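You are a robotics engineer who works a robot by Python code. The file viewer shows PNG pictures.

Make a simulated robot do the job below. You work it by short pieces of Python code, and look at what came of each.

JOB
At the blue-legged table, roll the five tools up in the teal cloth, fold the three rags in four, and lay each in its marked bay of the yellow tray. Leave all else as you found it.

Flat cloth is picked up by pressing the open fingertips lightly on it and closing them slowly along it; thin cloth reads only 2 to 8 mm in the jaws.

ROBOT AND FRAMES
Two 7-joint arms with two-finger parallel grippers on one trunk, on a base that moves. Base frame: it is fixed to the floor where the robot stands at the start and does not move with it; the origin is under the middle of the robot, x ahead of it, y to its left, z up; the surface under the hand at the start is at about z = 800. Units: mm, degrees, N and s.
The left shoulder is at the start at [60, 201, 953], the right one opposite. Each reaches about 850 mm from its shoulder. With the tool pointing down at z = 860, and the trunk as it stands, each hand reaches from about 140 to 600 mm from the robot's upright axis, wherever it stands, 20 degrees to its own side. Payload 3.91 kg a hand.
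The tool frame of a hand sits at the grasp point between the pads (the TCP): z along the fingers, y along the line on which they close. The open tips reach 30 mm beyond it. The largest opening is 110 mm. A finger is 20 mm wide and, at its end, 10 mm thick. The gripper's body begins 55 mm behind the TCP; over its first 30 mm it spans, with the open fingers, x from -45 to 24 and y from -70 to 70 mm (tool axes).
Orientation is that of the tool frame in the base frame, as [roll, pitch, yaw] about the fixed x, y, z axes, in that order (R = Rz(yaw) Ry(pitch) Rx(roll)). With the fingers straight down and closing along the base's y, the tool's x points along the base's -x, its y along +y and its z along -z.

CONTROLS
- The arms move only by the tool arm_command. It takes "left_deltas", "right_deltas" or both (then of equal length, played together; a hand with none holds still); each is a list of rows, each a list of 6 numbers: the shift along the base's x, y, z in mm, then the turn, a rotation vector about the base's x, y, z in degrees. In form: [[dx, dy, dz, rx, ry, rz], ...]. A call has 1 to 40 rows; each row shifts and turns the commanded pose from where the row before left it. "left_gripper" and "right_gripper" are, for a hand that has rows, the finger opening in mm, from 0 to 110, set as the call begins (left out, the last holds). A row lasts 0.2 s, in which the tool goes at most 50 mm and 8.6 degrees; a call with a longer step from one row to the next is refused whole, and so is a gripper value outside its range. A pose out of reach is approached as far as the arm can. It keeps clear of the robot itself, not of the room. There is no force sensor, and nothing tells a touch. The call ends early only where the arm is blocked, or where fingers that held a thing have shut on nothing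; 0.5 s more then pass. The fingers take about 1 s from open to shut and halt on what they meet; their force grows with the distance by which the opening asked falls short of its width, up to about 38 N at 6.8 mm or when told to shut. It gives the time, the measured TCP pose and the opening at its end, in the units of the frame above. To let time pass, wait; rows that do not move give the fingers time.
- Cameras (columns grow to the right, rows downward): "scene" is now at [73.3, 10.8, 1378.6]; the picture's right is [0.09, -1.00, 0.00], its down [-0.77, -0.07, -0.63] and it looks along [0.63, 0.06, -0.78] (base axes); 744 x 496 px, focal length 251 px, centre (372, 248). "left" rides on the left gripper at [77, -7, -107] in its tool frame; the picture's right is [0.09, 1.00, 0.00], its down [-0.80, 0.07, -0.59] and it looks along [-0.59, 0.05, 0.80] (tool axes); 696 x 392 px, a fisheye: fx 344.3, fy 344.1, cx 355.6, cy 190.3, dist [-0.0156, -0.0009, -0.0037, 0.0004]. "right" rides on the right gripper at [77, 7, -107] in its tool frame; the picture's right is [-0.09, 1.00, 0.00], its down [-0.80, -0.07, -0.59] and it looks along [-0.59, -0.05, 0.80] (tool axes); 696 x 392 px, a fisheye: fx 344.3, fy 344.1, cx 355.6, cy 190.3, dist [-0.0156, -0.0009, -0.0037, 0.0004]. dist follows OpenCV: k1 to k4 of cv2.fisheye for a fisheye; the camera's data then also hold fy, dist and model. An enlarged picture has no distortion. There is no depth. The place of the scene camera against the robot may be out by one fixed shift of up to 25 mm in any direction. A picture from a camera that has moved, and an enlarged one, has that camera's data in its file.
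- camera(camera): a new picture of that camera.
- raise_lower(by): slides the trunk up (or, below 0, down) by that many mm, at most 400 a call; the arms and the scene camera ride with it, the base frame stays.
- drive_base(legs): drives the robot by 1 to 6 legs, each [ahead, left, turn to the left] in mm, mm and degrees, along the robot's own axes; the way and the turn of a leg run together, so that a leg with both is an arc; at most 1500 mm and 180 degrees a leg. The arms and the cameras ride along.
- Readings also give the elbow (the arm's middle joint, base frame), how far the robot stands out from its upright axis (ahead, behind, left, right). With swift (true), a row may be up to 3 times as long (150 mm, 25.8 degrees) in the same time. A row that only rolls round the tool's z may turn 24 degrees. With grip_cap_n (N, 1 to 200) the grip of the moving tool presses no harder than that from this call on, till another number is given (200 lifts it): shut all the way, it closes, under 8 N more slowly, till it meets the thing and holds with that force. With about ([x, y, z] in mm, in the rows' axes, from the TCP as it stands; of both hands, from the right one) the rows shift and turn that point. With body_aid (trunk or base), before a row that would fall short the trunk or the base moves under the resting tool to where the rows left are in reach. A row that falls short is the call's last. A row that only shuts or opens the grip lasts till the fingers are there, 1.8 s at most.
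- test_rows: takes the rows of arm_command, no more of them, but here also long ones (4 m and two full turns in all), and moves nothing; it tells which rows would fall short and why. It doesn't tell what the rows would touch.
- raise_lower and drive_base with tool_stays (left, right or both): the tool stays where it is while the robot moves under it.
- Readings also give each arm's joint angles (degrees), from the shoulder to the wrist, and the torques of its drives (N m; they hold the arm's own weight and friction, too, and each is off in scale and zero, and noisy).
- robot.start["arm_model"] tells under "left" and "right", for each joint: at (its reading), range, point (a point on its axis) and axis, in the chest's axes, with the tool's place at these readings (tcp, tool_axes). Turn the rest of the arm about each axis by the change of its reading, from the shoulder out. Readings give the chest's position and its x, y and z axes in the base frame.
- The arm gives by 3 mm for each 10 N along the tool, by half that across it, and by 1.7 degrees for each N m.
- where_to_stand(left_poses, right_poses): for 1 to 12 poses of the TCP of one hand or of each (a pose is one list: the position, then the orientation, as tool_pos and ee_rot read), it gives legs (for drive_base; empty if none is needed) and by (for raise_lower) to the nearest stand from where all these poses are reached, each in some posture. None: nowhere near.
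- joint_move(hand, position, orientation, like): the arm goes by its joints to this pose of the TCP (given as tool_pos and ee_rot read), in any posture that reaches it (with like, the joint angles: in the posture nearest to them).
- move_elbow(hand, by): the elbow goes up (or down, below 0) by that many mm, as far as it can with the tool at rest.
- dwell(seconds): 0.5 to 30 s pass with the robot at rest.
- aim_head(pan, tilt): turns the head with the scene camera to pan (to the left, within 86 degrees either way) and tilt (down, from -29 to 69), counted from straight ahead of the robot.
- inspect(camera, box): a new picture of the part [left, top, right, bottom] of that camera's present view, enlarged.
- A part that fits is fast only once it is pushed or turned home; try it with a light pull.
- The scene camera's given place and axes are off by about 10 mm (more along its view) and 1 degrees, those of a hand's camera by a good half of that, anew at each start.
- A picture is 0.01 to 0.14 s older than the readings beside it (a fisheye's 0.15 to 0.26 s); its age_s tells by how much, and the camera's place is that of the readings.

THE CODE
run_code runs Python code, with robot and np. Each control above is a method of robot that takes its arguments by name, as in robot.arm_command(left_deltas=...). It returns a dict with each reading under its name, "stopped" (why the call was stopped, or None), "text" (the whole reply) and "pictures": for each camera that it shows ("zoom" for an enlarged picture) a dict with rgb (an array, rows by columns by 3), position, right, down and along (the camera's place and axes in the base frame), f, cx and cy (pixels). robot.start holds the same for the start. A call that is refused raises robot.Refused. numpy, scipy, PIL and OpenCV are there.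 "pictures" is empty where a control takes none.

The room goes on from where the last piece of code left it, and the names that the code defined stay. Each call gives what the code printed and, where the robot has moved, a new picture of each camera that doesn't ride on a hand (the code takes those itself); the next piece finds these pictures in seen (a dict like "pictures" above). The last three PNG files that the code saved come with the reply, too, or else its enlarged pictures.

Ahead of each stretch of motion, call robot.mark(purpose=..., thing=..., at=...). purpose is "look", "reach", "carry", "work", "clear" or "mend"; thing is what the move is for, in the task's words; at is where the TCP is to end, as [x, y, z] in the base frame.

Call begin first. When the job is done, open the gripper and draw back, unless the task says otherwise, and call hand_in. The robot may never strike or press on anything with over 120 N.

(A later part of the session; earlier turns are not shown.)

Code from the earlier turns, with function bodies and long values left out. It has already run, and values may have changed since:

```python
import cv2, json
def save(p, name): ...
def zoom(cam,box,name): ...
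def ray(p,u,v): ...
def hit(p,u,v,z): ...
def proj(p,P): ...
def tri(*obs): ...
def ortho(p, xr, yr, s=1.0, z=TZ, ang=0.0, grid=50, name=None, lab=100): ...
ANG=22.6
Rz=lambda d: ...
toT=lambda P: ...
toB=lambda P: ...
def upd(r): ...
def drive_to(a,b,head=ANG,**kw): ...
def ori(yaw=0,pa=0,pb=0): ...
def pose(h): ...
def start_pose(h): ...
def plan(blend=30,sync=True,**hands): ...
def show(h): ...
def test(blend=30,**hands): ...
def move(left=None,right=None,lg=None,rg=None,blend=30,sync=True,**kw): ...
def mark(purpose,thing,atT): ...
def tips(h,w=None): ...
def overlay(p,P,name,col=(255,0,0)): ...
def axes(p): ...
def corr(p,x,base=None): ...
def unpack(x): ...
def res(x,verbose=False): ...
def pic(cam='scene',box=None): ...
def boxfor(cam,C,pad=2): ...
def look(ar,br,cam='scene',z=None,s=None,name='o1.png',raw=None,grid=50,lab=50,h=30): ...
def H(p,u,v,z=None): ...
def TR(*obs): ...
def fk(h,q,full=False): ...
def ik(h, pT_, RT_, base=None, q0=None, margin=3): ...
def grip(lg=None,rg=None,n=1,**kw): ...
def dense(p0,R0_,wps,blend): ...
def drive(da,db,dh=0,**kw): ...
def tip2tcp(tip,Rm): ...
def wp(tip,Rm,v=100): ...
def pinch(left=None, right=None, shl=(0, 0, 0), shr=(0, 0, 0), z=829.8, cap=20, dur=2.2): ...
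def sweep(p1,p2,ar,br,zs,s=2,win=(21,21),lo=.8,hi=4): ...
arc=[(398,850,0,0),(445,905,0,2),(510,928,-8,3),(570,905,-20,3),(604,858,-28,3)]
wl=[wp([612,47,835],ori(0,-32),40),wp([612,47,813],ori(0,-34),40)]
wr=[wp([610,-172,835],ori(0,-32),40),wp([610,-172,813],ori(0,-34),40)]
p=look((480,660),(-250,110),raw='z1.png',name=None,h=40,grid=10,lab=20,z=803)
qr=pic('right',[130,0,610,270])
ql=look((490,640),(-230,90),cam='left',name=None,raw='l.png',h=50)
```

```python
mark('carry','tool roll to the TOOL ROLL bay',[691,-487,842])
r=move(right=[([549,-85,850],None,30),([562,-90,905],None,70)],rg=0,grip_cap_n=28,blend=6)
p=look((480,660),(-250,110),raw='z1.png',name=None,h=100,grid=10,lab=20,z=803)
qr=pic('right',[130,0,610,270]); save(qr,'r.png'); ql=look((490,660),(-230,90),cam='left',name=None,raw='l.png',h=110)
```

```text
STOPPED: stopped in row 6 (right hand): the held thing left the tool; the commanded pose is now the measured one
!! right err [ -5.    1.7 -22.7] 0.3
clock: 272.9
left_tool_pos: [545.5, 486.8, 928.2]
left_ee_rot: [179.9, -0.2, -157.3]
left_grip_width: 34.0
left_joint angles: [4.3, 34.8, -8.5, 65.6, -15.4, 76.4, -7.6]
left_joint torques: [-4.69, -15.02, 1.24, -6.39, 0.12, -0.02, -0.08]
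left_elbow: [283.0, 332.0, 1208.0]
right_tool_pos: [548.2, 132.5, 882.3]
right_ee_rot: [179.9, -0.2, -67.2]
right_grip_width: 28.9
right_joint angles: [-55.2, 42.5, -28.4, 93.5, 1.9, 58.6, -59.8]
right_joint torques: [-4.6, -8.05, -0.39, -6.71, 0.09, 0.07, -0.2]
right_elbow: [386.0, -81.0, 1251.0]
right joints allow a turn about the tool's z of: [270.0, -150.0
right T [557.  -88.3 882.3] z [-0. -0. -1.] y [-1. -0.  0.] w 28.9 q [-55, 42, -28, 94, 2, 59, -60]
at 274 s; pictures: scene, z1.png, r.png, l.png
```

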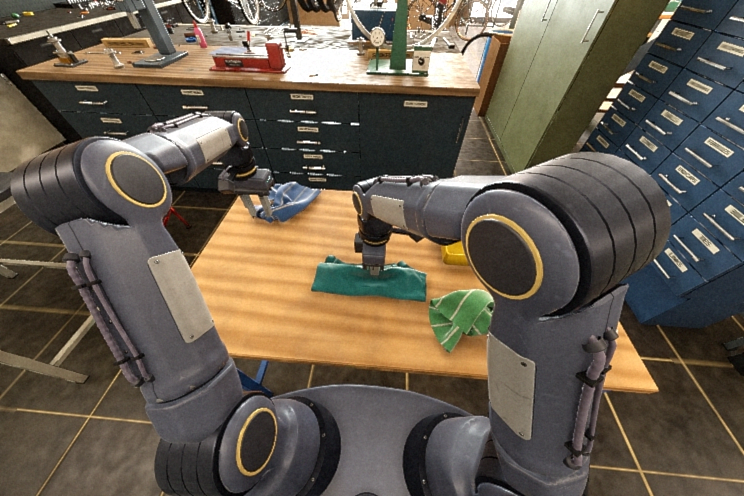

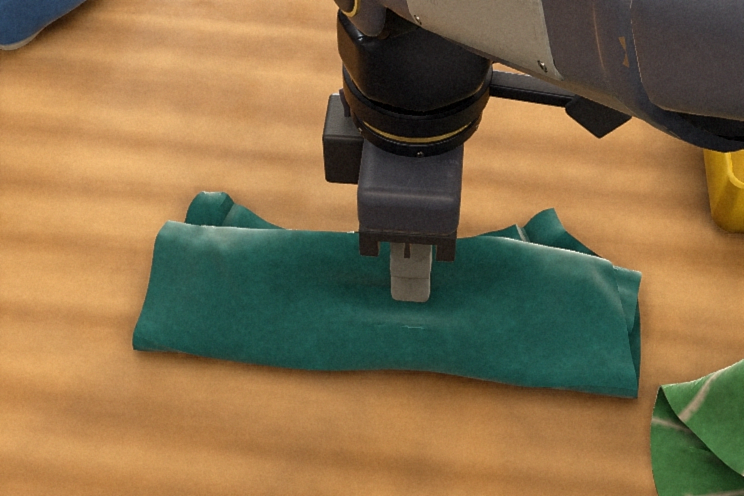

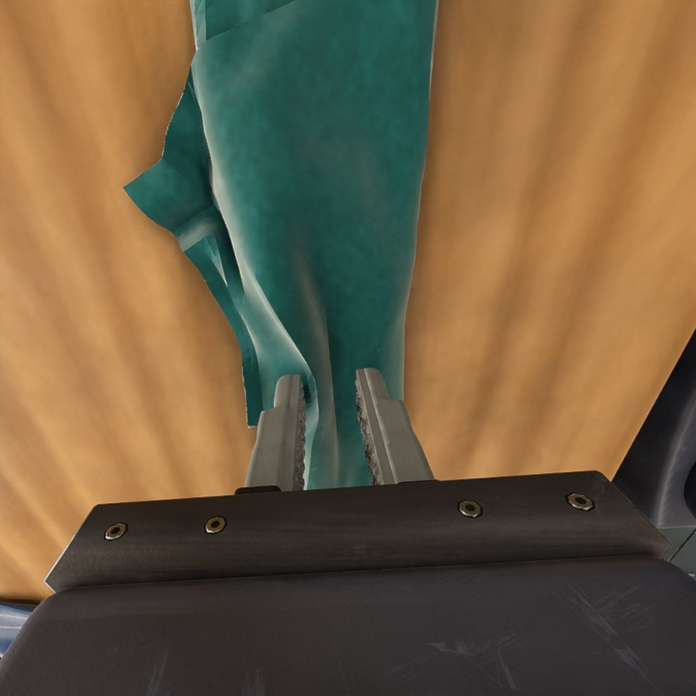

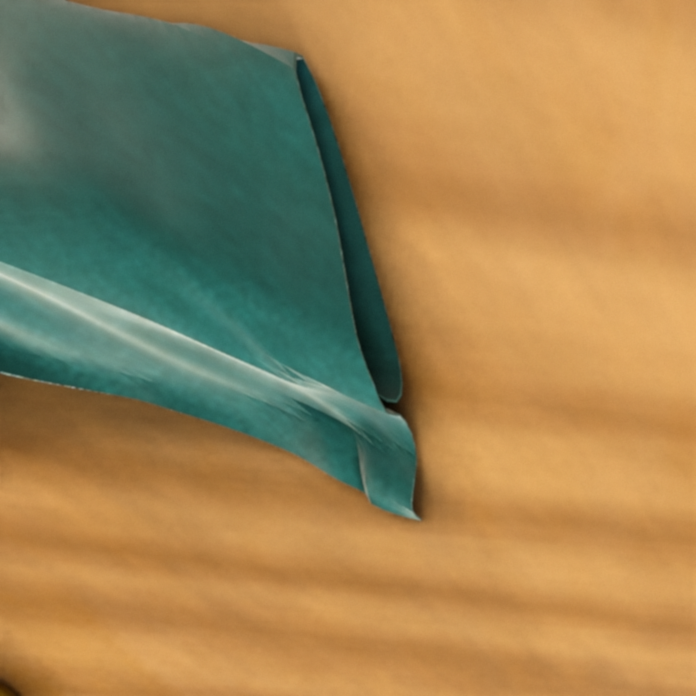

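```python
mark('mend','ends of the tool roll',[560,58,865])
r=move(left=[([562,58,868],ori(-90),220)],right=[([557,-95,890],None,80),([560,-204,868],None,200)],lg=108,rg=108,sync=False,grip_cap_n=200)
p=look((480,660),(-250,110),raw='z1.png',name=None,h=40,grid=10,lab=20,z=803)
ql=look((490,650),(0,110),cam='left',name='o1.png',grid=10,lab=20,z=805,s=4); qr=look((490,650),(-260,-150),cam='right',name='o2.png',grid=10,lab=20,z=805,s=4)
```

```text
left T [562.5  57.5 866.1] z [ 0.    0.01 -1.  ] y [1.   0.01 0.  ] w 107.7 q [-3, 24, 10, 108, -30, 56, -59]
right T [ 560.4 -204.1  867.5] z [-0. -0. -1.] y [-1. -0.  0.] w 108.3 q [-46, 34, -32, 104, -2, 52, -72]
at 278 s; pictures: scene, z1.png, o1.png, o2.png
```

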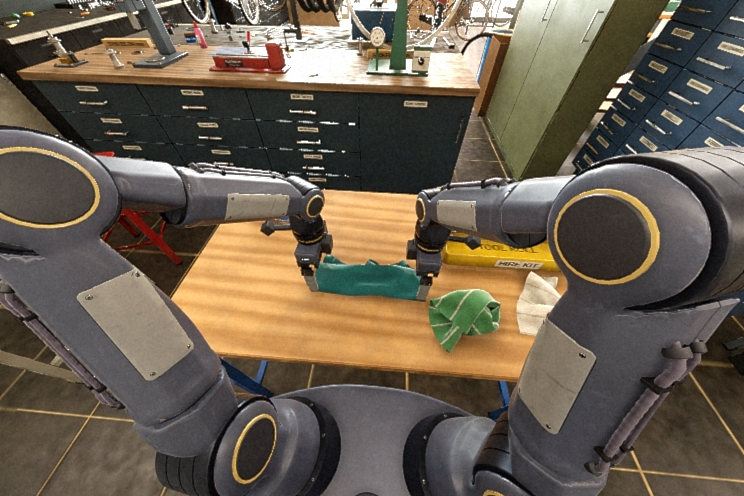

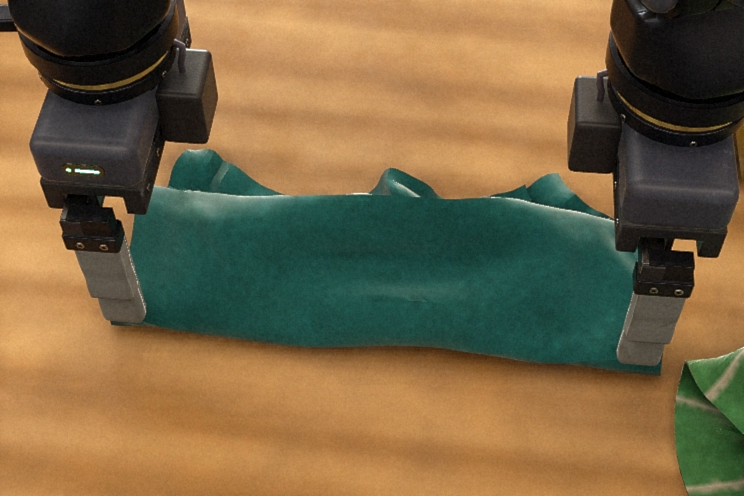

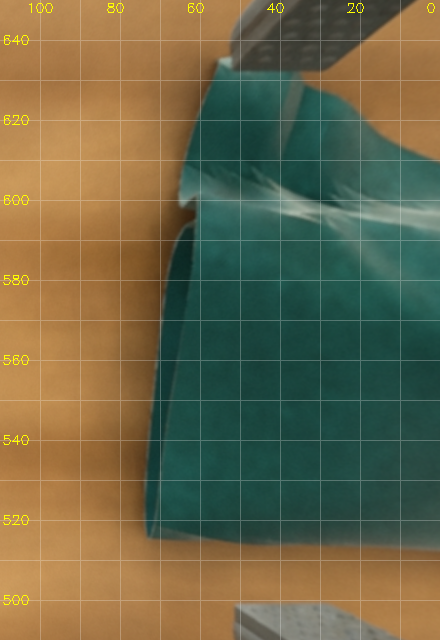

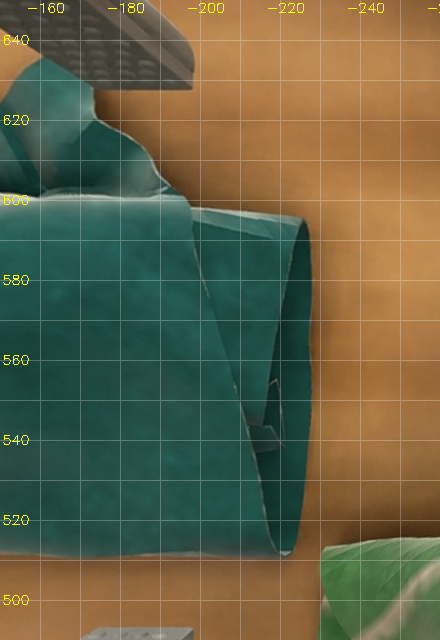

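```python
mark('reach','ends of the tool roll',[563,53,831])
r=move(left=[([563,53,842],None,60),([563,53,830.8],None,30)],right=[([559,-199,842],None,60),([559,-199,830.6],None,30)],blend=3)
r=move(left=[([561,46,830.8],None,8)],right=[([559,-192,830.6],None,8)],lg=0,rg=0,grip_cap_n=30)
grip(lg=0,rg=0)
p=look((480,660),(-250,110),raw='z1.png',name=None,h=40,grid=10,lab=20,z=803)
q=pic('left',[180,20,560,270]); save(q,'l.png'); q2=pic('right',[180,20,560,270]); save(q2,'r.png')
```

```text
left T [563.9  51.7 830.9] z [ 0.01  0.01 -1.  ] y [1.   0.01 0.01] w 107.7 q [-3, 29, 9, 110, -32, 50, -56]
right T [ 559.4 -199.6  830.8] z [-0. -0. -1.] y [-1. -0.  0.] w 108.3 q [-44, 38, -31, 106, -1, 46, -72]
left T [562.9  46.1 831.3] z [ 0.01  0.   -1.  ] y [ 1.   -0.    0.01] w 3.8 q [-4, 29, 9, 110, -32, 50, -56]
right T [ 559.2 -192.9  831.6] z [ 0. -0. -1.] y [-1. -0. -0.] w 4.6 q [-44, 38, -30, 106, -1, 46, -71]
t 284.3 w 3.8 4.6
at 284 s; pictures: scene, z1.png, l.png, r.png
```

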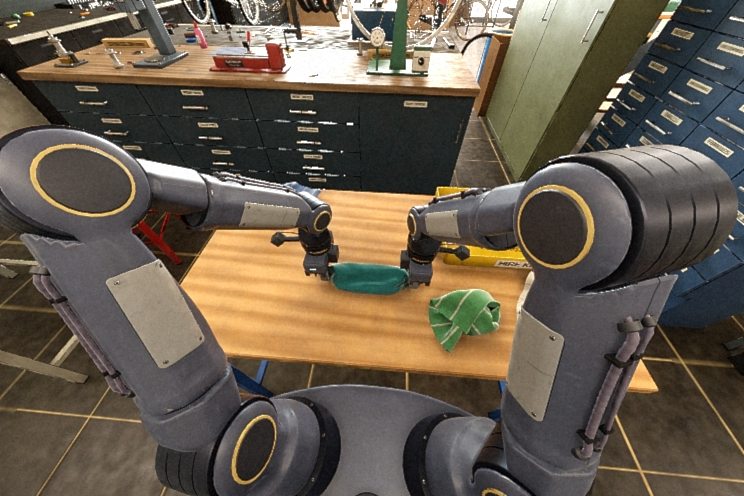

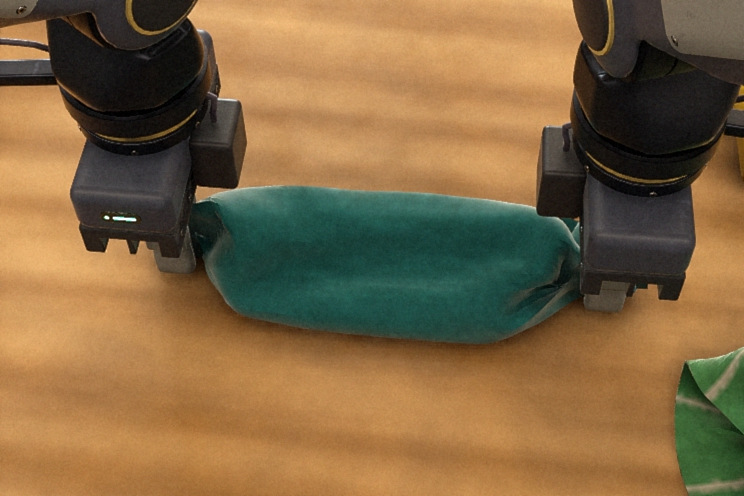

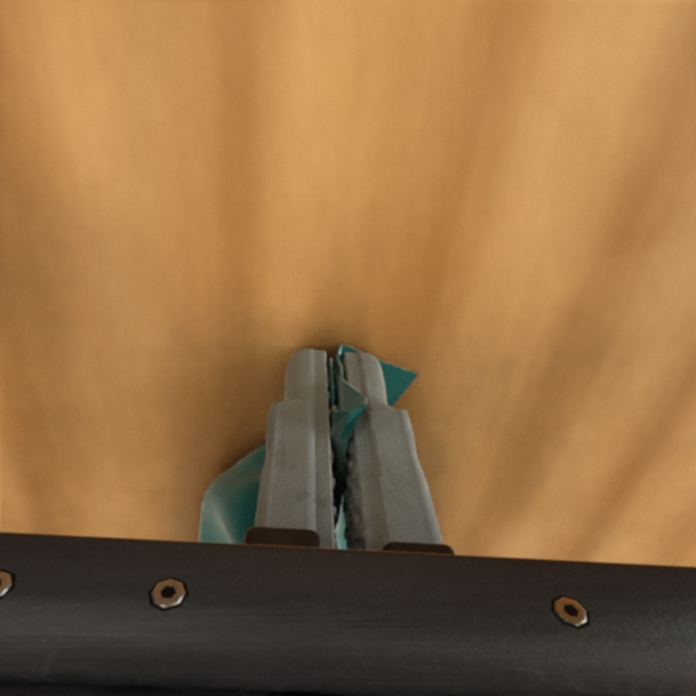

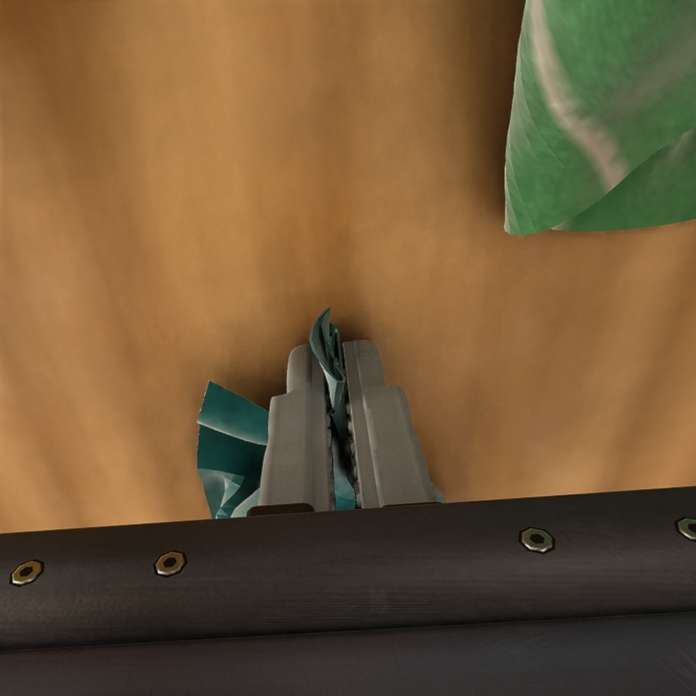

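```python
mark('carry','tool roll to the TOOL ROLL bay',[691,-356,850])
r=move(left=[([561,43,850],None,25),([565,42,885],None,45)],right=[([560,-189,850],None,25),([565,-188,885],None,45)],blend=6)
p=look((480,660),(-250,110),raw='z1.png',name=None,h=70,grid=10,lab=20,z=803)
q=pic('left',[180,20,560,270]); save(q,'l.png'); q2=pic('right',[180,20,560,270]); save(q2,'r.png')
```

```text
left T [565.8  41.6 883.1] z [ 0. -0. -1.] y [ 1. -0.  0.] w 3.8 q [-5, 24, 12, 105, -28, 60, -58]
right T [ 565.8 -188.7  885. ] z [ 0. -0. -1.] y [-1. -0.  0.] w 4.6 q [-47, 33, -31, 101, -3, 56, -69]
at 287 s; pictures: scene, z1.png, l.png, r.png
```

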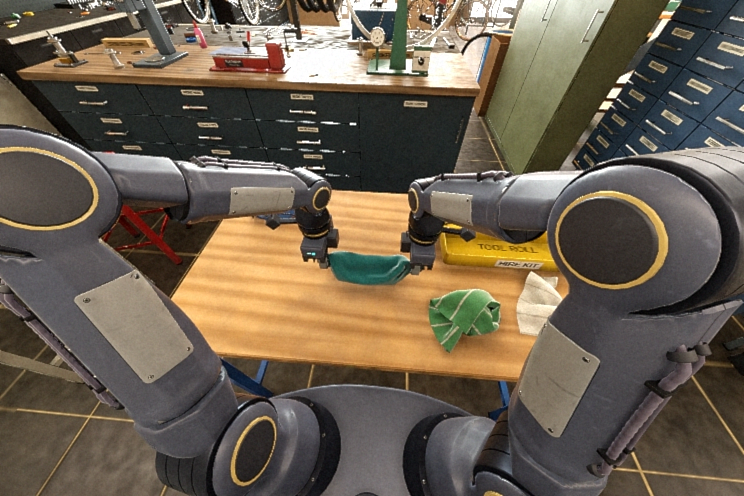

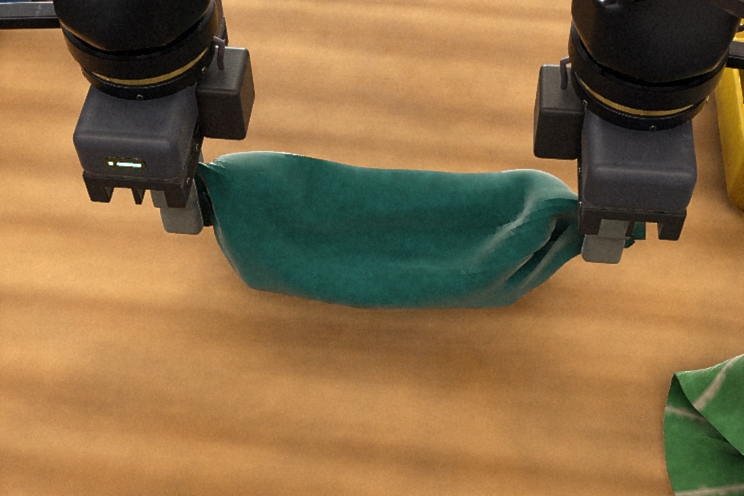

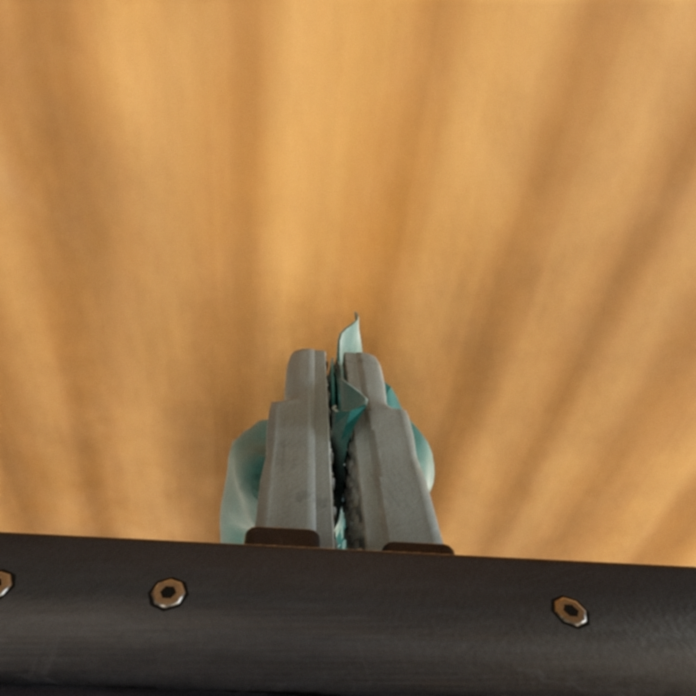

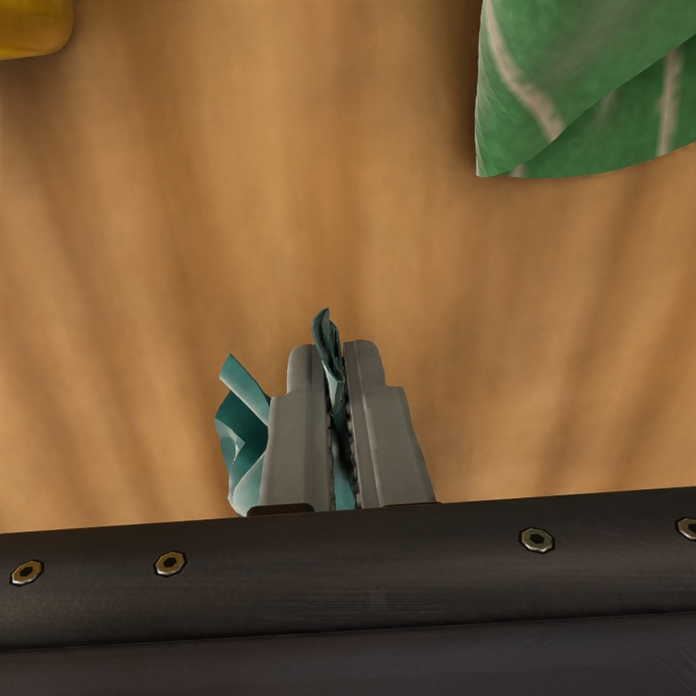

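```python
wl=[([585,35,940],None,80),([645,-170,962],None,110)]; wr=[([585,-195,941],None,80),([645,-400,963],None,110)]
test(left=wl,right=wr,blend=40)
r=move(left=wl,right=wr,blend=40)
if not r['bad']:
    r=drive(-3,-188); show('left'); show('right')
p=look((600,780),(-690,-260),raw='z1.png',name=None,h=150,grid=10,lab=20,z=803)
q=pic('left'); save(q,'l.png'); q2=pic('right'); save(q2,'r.png')
```

```text
15 rows: every row is in reach
left T [ 645.5 -170.   960.5] z [ 0. -0. -1.] y [ 1. -0.  0.] w 3.8 q [-28, 50, 15, 62, -27, 84, -45]
right T [ 645.5 -401.5  962.3] z [ 0. -0. -1.] y [-1. -0.  0.] w 4.6 q [-22, 29, -36, 78, -4, 74, -98]
chest T [ 133.7 -296.9  952.3] 22.4
left T [ 641.5 -354.6  960.2] z [ 0. -0. -1.] y [ 1. -0.  0.] w 3.8 q [-28, 50, 15, 62, -27, 84, -45]
right T [ 641.2 -585.6  962.7] z [ 0. -0. -1.] y [-1. -0.  0.] w 4.6 q [-22, 29, -36, 78, -4, 74, -98]
at 304 s; pictures: scene, z1.png, l.png, r.png
```

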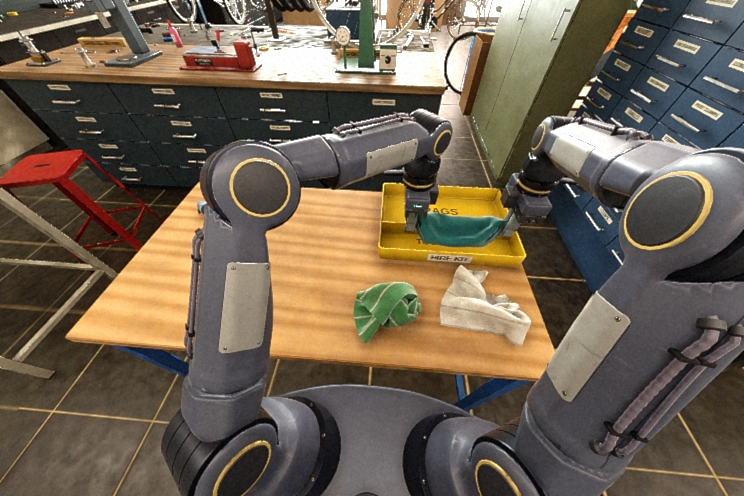

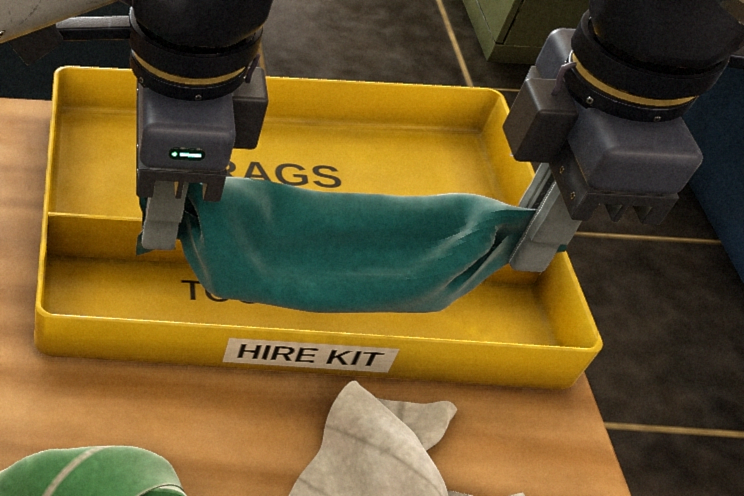

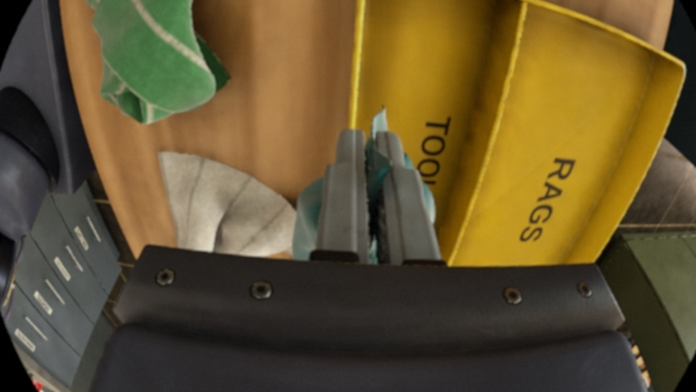

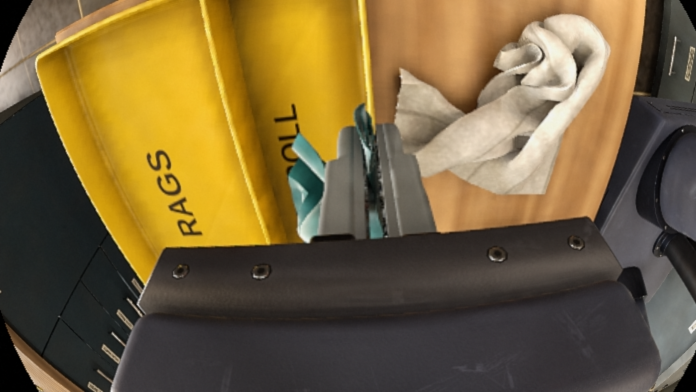

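```python
print('scene near rim',H(p,46,314,845),H(p,300,330,845),H(p,595,348,845),'div',H(p,49,214,845))
print('left rim',H(q,360,10,845),H(q,354,120,845),'div',H(q,523,10,845),H(q,490,150,845),H(q,452,260,845))
print('right rim',H(q2,362,10,845),H(q2,371,95,845),'div',H(q2,205,10,845),H(q2,230,125,845),H(q2,268,240,845))
ql=pic('left',[250,60,490,270]); save(ql,'l.png'); qr=pic('right',[240,60,480,270]); save(qr,'r.png')
```

```text
scene near rim [ 639.2 -283.8  845. ] [ 640.6 -465.1  845. ] [ 642.7 -670.8  845. ] div [ 741.8 -279.9  845. ]
left rim [ 635.5 -304.8  845. ] [ 637.5 -380.4  845. ] div [ 740.2 -286.9  845. ] [ 741.8 -394.6  845. ] [ 742.3 -517.2  845. ]
right rim [ 638.8 -637.1  845. ] [ 637.5 -576.6  845. ] div [ 742.9 -654.7  845. ] [ 744.7 -565.4  845. ] [ 743.1 -444.9  845. ]
at 304 s; pictures: l.png, r.png
```

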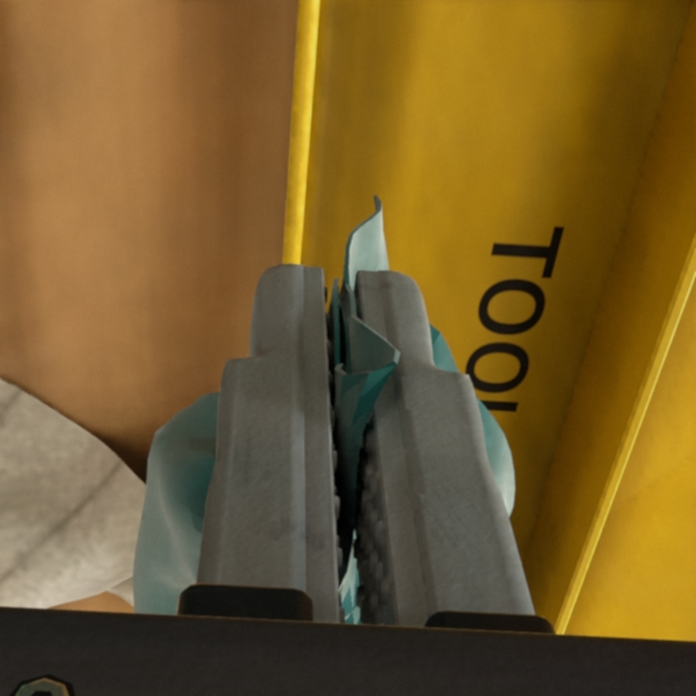

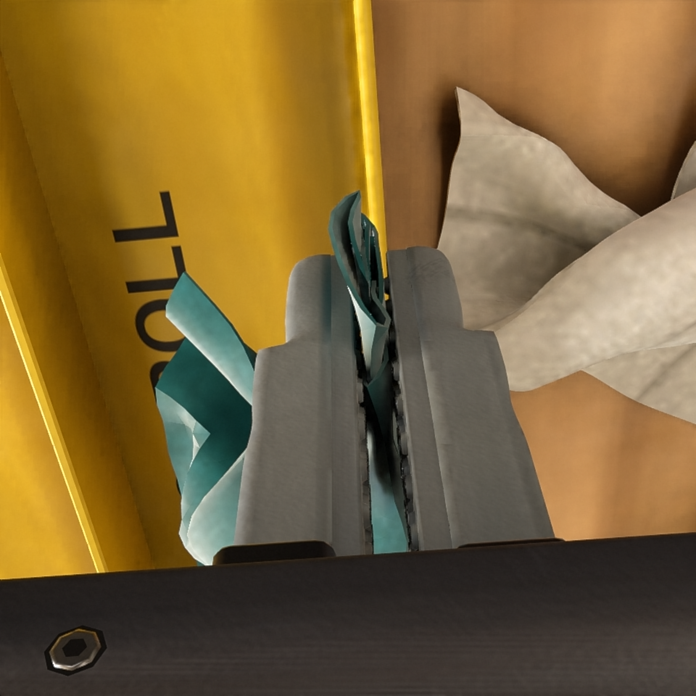

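```python
path=[(680,935,80),(680,885,55),(690,864,35),(700,850,25),(702,840,20)]
wl=[([a,-359,z],None,v) for a,z,v in path]; wr=[([a,-590,z+.5],None,v) for a,z,v in path]
test(left=wl,right=wr,blend=12)
r=move(left=wl[:3],right=wr[:3],blend=12)
p=look((620,760),(-690,-260),raw='z1.png',name=None,h=70,grid=10,lab=20,z=803)
ql=pic('left',[200,40,540,270]); save(ql,'l.png'); qr=pic('right',[200,40,540,270]); save(qr,'r.png')
```

```text
18 rows: every row is in reach
left T [ 689.5 -359.2  864. ] z [ 0. -0. -1.] y [ 1. -0.  0.] w 3.8 q [-24, 61, 13, 57, -29, 76, -48]
right T [ 689.7 -590.   864.7] z [-0. -0. -1.] y [-1. -0.  0.] w 4.6 q [-13, 42, -31, 74, 1, 64, -101]
at 307 s; pictures: scene, z1.png, l.png, r.png
```

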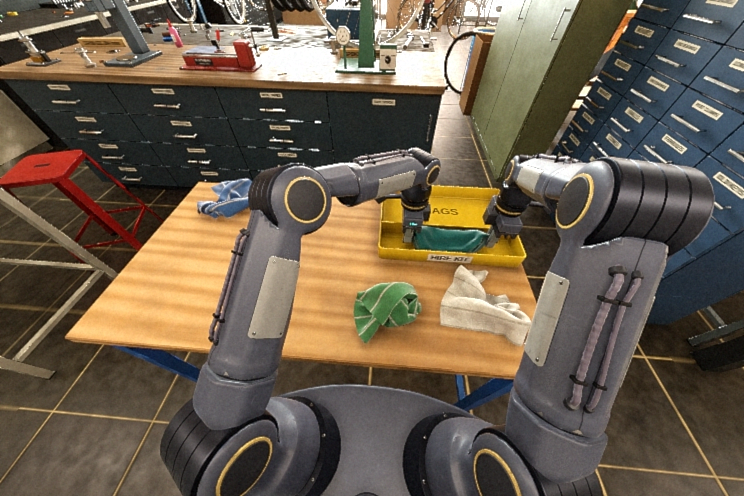

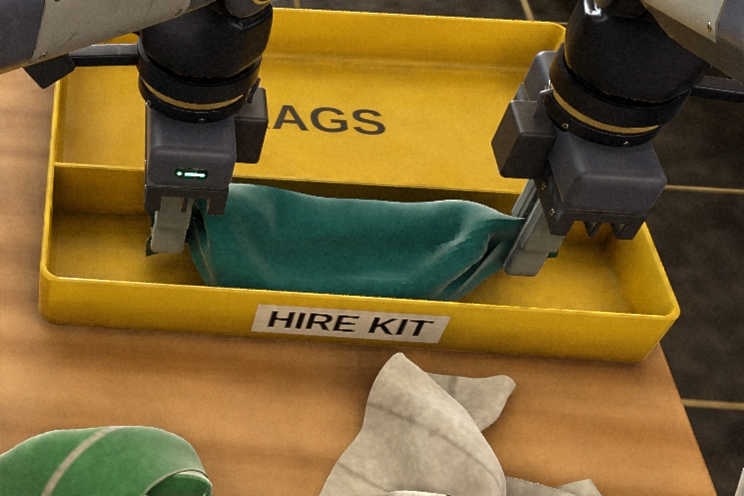

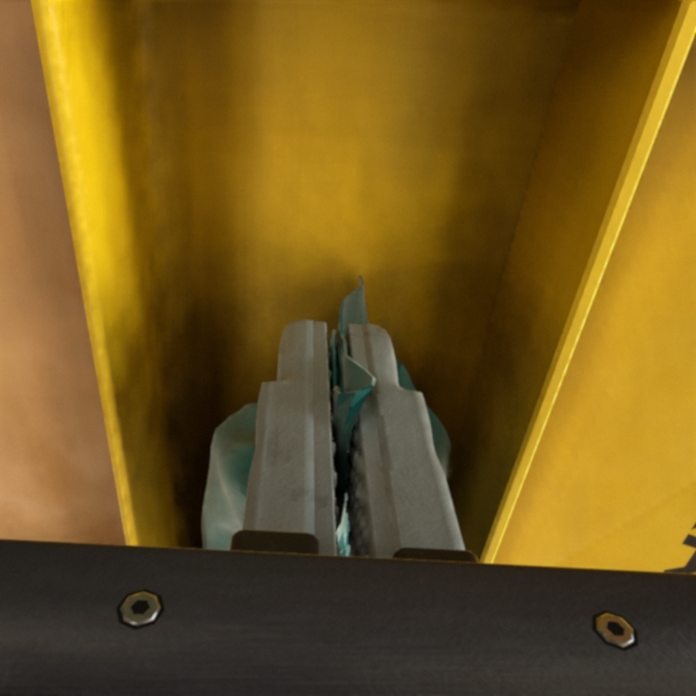

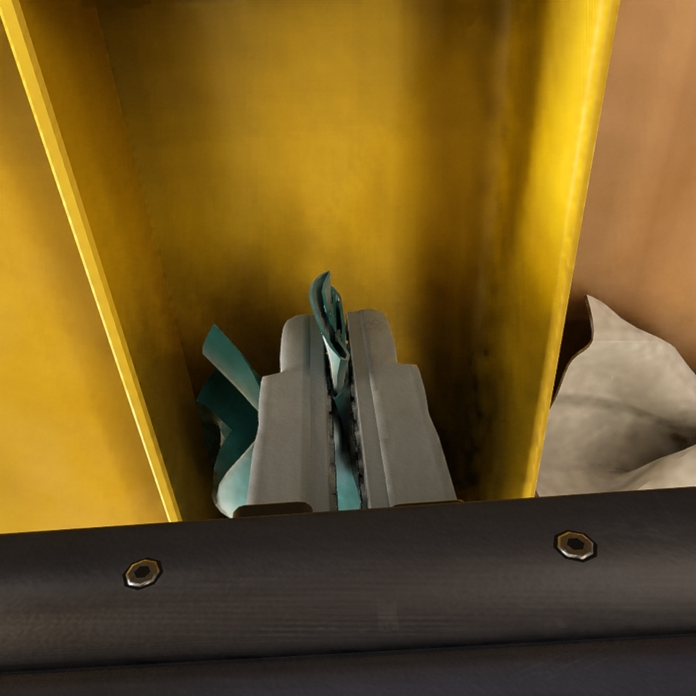

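```python
path=[(699,850,25,0),(700,838,20,2)]
wl=[([a,-359+s,z],None,v) for a,z,v,s in path]; wr=[([a,-590-s,z+.5],None,v) for a,z,v,s in path]
r=move(left=wl,right=wr,blend=5)
mark('clear','tool roll',[690,-330,940])
grip(lg=40,rg=40)
r=move(left=[([698,-347,860],None,60),([690,-335,935],None,130)],right=[([698,-602,860],None,60),([690,-615,935],None,130)],blend=10)
p=look((620,760),(-690,-260),raw='z1.png',name=None,h=70,grid=10,lab=20,z=803)
ql=look((630,750),(-620,-320),cam='left',name=None,raw='l.png',h=40); qr=look((630,750),(-630,-330),cam='right',name=None,raw='r.png',h=40)
```

```text
left T [ 699.7 -356.7  838.6] z [ 0. -0. -1.] y [ 1. -0.  0.] w 3.8 q [-23, 64, 12, 56, -30, 74, -49]
right T [ 700.2 -591.6  838.6] z [-0. -0. -1.] y [-1. -0.  0.] w 4.6 q [-12, 46, -32, 73, 3, 62, -102]
t 310.7 w 39.7 40.5
left T [ 690.  -335.3  934.7] z [ 0. -0. -1.] y [ 1. -0.  0.] w 40.0 q [-24, 56, 13, 53, -28, 84, -51]
right T [ 689.9 -613.8  935. ] z [-0. -0. -1.] y [-1. -0.  0.] w 40.5 q [-13, 38, -32, 66, 0, 76, -103]
at 312 s; pictures: scene, z1.png, l.png, r.png
```

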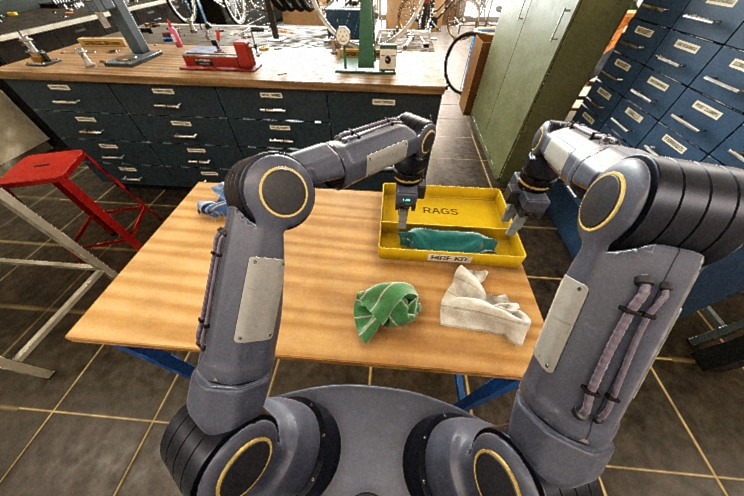

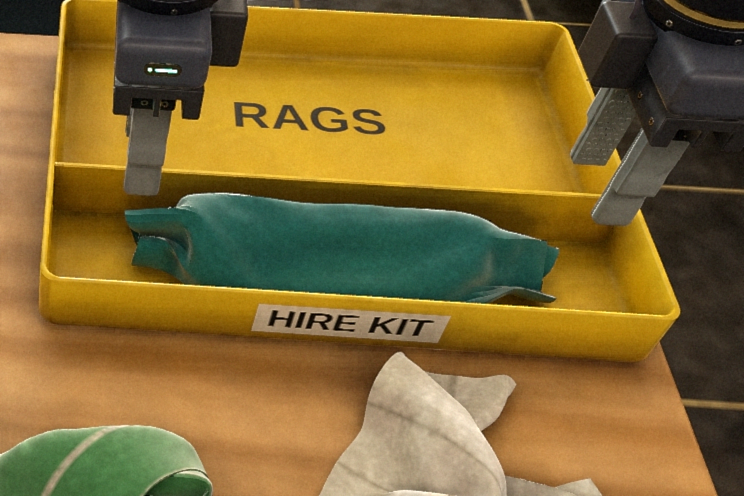

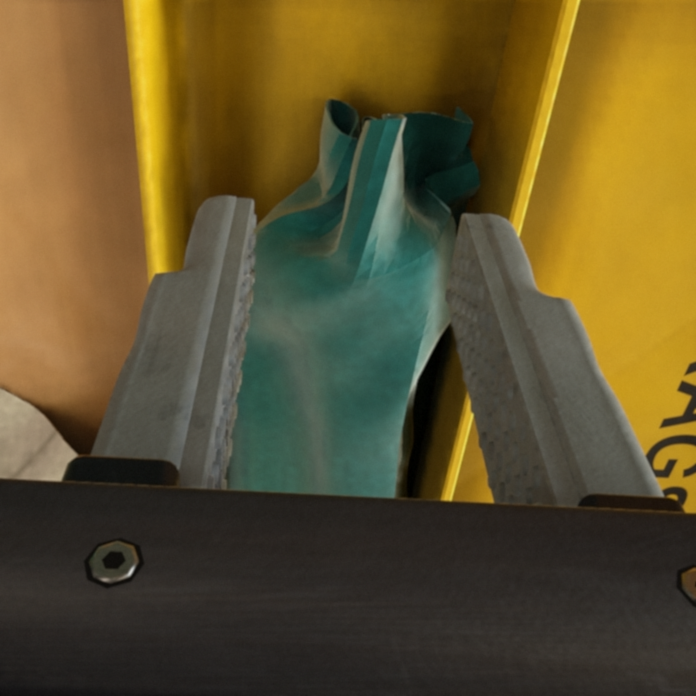

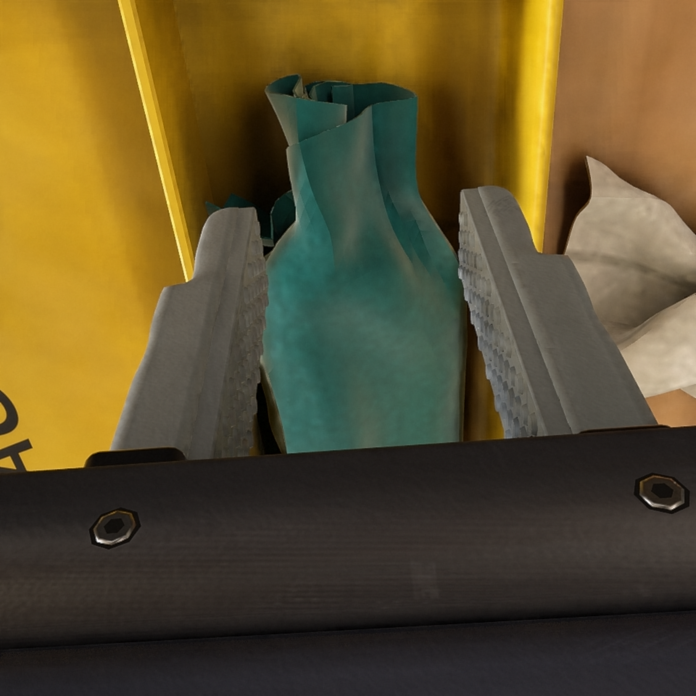

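```python
pg=look((380,570),(-410,-220),name=None,raw='z1.png',h=60)
pw=look((410,630),(-690,-430),name=None,raw='z2.png',h=50)
qg=look((380,570),(-410,-220),cam='left',name=None,raw='l.png',h=60)
qw=look((410,630),(-690,-430),cam='right',name=None,raw=None,h=50)
```

```text
at 312 s; pictures: z1.png, z2.png, l.png
```

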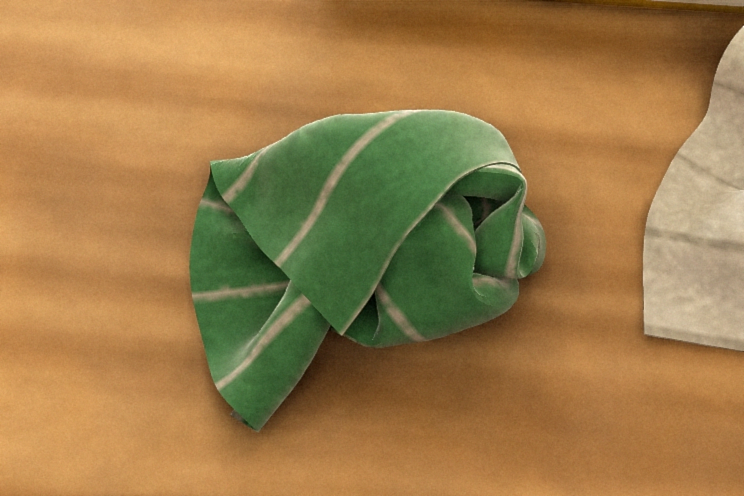

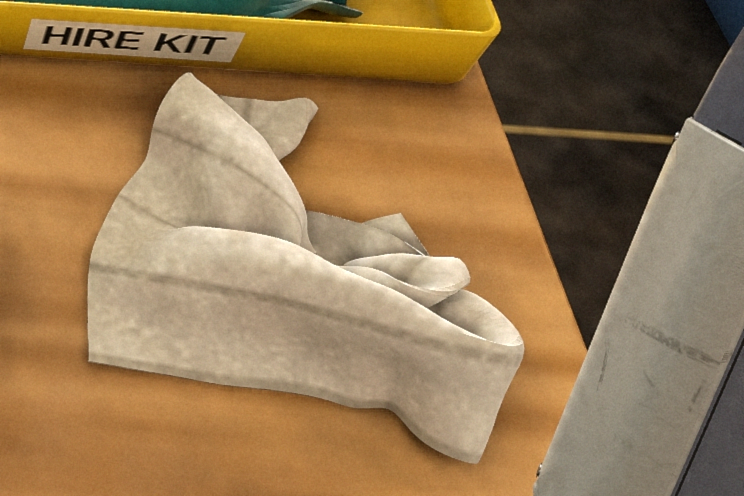

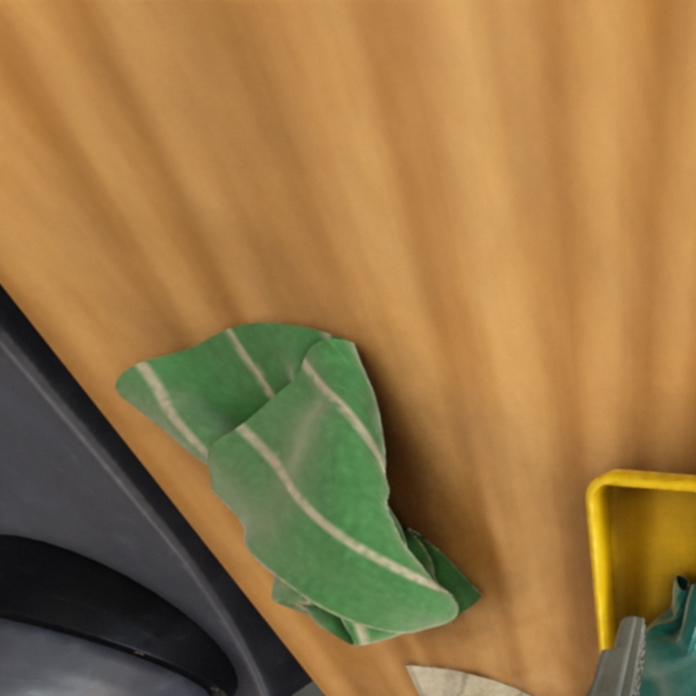

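```python
print('A',TR((pg,342,336),(qg,210,468)),'B',TR((pg,258,431),(qg,117,385)),'fold',TR((pg,211,161),(qg,350,342)),'far corner',H(qg,481,595,802))
mark('reach','green rag, corner',[440,-295,900])
wl=[([600,-200,960],None,230),([430,-120,930],ori(-90),230)]; wr=[([600,-500,960],None,230),([440,-320,925],ori(90),230)]
test(left=wl,right=wr)
r=move(left=wl,right=wr,lg=36,rg=36,grip_cap_n=200)
pg=look((380,570),(-410,-220),name=None,raw='z1.png',h=60)
qg=look((380,540),(-360,-220),cam='left',name=None,raw='l.png',h=50)
qg2=look((380,540),(-400,-240),cam='right',name=None,raw='r.png',h=50)
```

```text
A (array([ 424.9, -297. ,  826.7]), [4.4, 4.4]) B (array([ 386.8, -264.1,  811.1]), [4.1, 4.1]) fold (array([ 515.6, -233.4,  810. ]), [0.9, 0.9]) far corner [ 536.9 -367.8  802. ]
10 rows: every row is in reach
left T [ 430.1 -119.7  930.1] z [ 0. -0. -1.] y [ 1. -0.  0.] w 35.9 q [-7, -1, 13, 125, -21, 64, -60]
right T [ 440.1 -319.1  925.2] z [-0. -0. -1.] y [-1. -0.  0.] w 35.4 q [-65, 21, -26, 114, -7, 60, -47]
at 316 s; pictures: scene, z1.png, l.png, r.png
```

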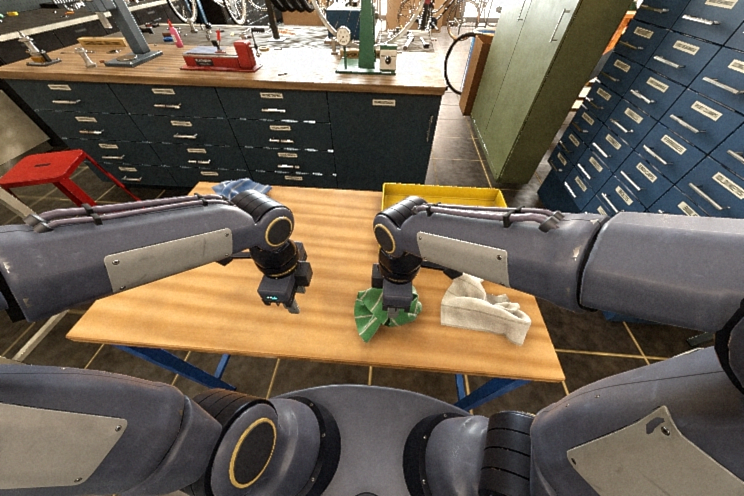

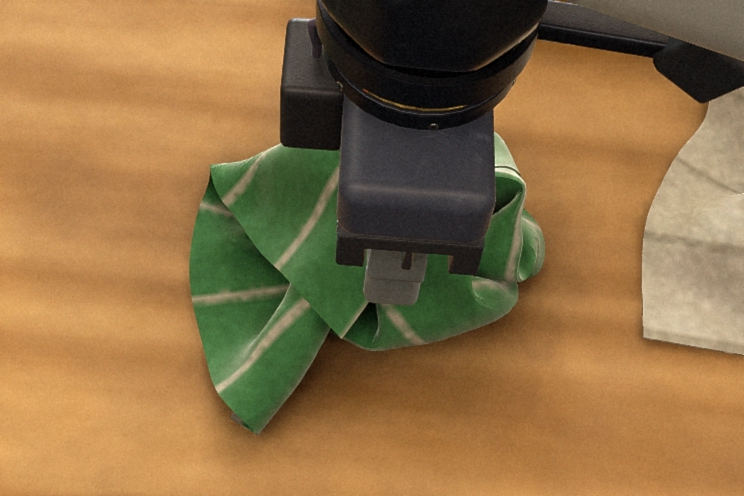

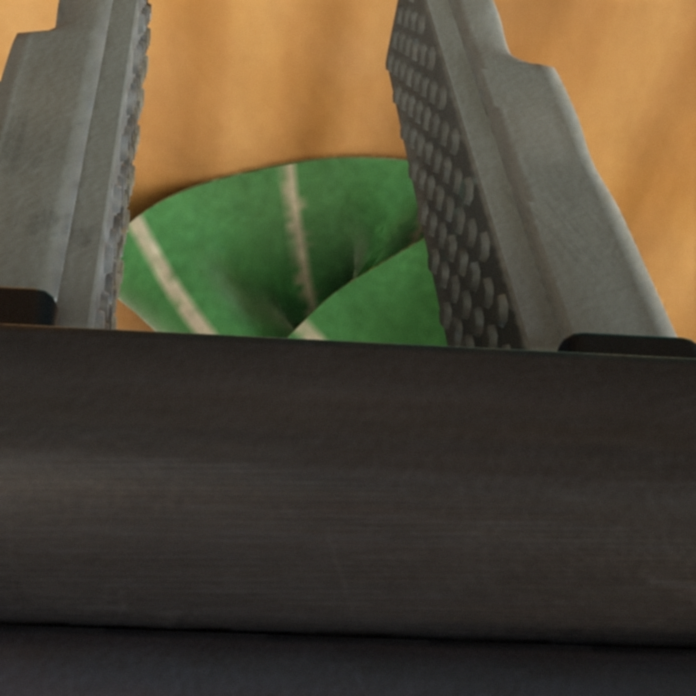

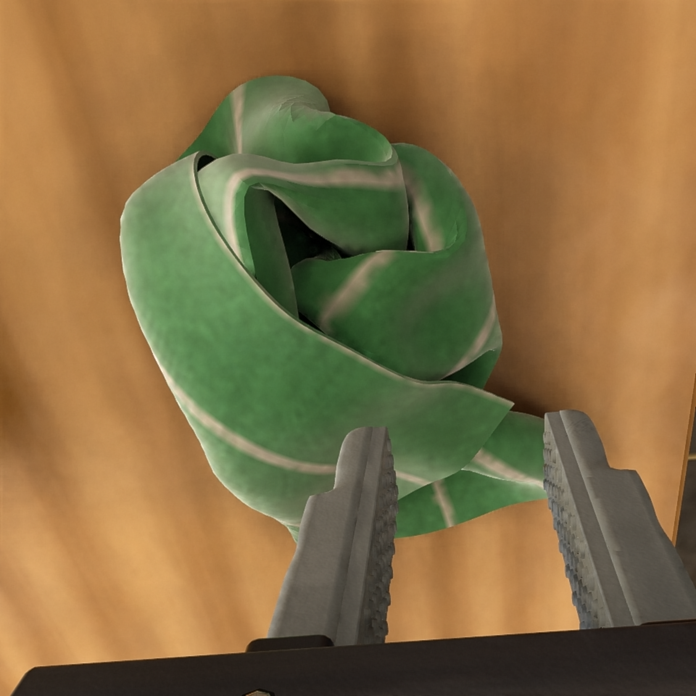

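```python
print('A',TR((pg,342,338),(qg2,514,404)))
print('stripe at edge',TR((pg,276,267),(qg2,395,476)))
print('lower stripe start',TR((pg,299,302),(qg2,478,456)),'under',TR((pg,377,340),(qg2,500,350)))
def dsm(p1,p2,ar,br,zs,s=2,win=17,name='o2.png'):
    C=sweep(p1,p2,ar,br,zs,s=s,win=(win,win),lo=.5,hi=2.5); C=np.array([cv2.GaussianBlur(c,(0,0),3) for c in C])
    Z=zs[C.argmax(0)]; Q=C.max(0); return Z,Q
zs_=np.arange(798,870,1.5)
Z,Q=dsm(pg,qg2,(400,470),(-330,-260),zs_)
print('   b:',list(range(-265,-330,-8)))
for a in range(465,400,-6): print(a,[int(Z[(470-a)*2,(-260-b)*2]) if Q[(470-a)*2,(-260-b)*2]>.55 else 0 for b in range(-265,-330,-8)])
ortho(qg2,(390,490),(-345,-245),7,z=828,ang=ANG,name='o1.png',grid=10,lab=10);
```

```text
A (array([ 423.4, -301.8,  831.2]), [0.6, 0.6])
stripe at edge (array([ 466.9, -267.9,  809.9]), [2.5, 2.5])
lower stripe start (array([ 437.3, -282.6,  831.4]), [1.5, 1.5]) under (array([ 427.1, -317.5,  823.3]), [0.8, 0.8])
   b: [-265, -273, -281, -289, -297, -305, -313, -321, -329]
465 [0, 823, 0, 0, 0, 0, 0, 0, 0]
459 [823, 825, 0, 0, 0, 0, 0, 0, 0]
453 [0, 0, 831, 0, 0, 853, 0, 0, 0]
447 [0, 0, 0, 0, 0, 0, 0, 0, 0]
441 [819, 820, 0, 834, 0, 829, 829, 0, 834]
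435 [817, 819, 0, 0, 832, 826, 828, 0, 834]
429 [817, 817, 822, 0, 831, 825, 0, 0, 0]
423 [811, 817, 0, 0, 798, 0, 0, 817, 820]
417 [814, 0, 804, 807, 799, 0, 0, 0, 0]
411 [0, 0, 0, 799, 0, 0, 0, 0, 799]
405 [0, 0, 0, 0, 801, 799, 811, 798, 801]
at 316 s; pictures: o1.png
```

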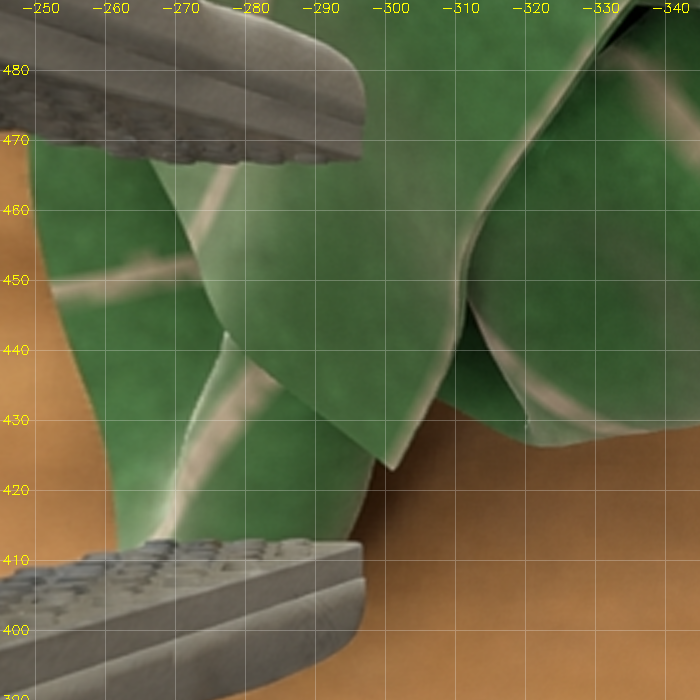

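```python
Rg=Rz(20)@ori(0,0,35); tipA=np.array([434,-294,829.])
w=[wp(tipA-Rg[:,2]*40+[0,-6,0],Rg,150),wp(tipA+[1,-4,0],Rg,40)]
test(right=w,blend=8); print(ik('right',w[-1][0],Rg))
mark('reach','green rag, corner',w[-1][0])
r=move(right=w,blend=8,rg=38)
q2=pic('right',[230,40,510,270]); save(q2,'r.png')
pg=look((380,500),(-350,-230),name=None,raw='z1.png',h=60)
```

```text
16 rows: every row is in reach
(array([-42.,  28., -28., 124.,  40.,  47., -34.]), 0.0)
right T [ 440.7 -313.6  853.8] z [-0.2   0.54 -0.82] y [-0.28  0.77  0.57] w 38.6 q [-42, 28, -29, 124, 40, 47, -34]
at 319 s; pictures: scene, r.png, z1.png
```

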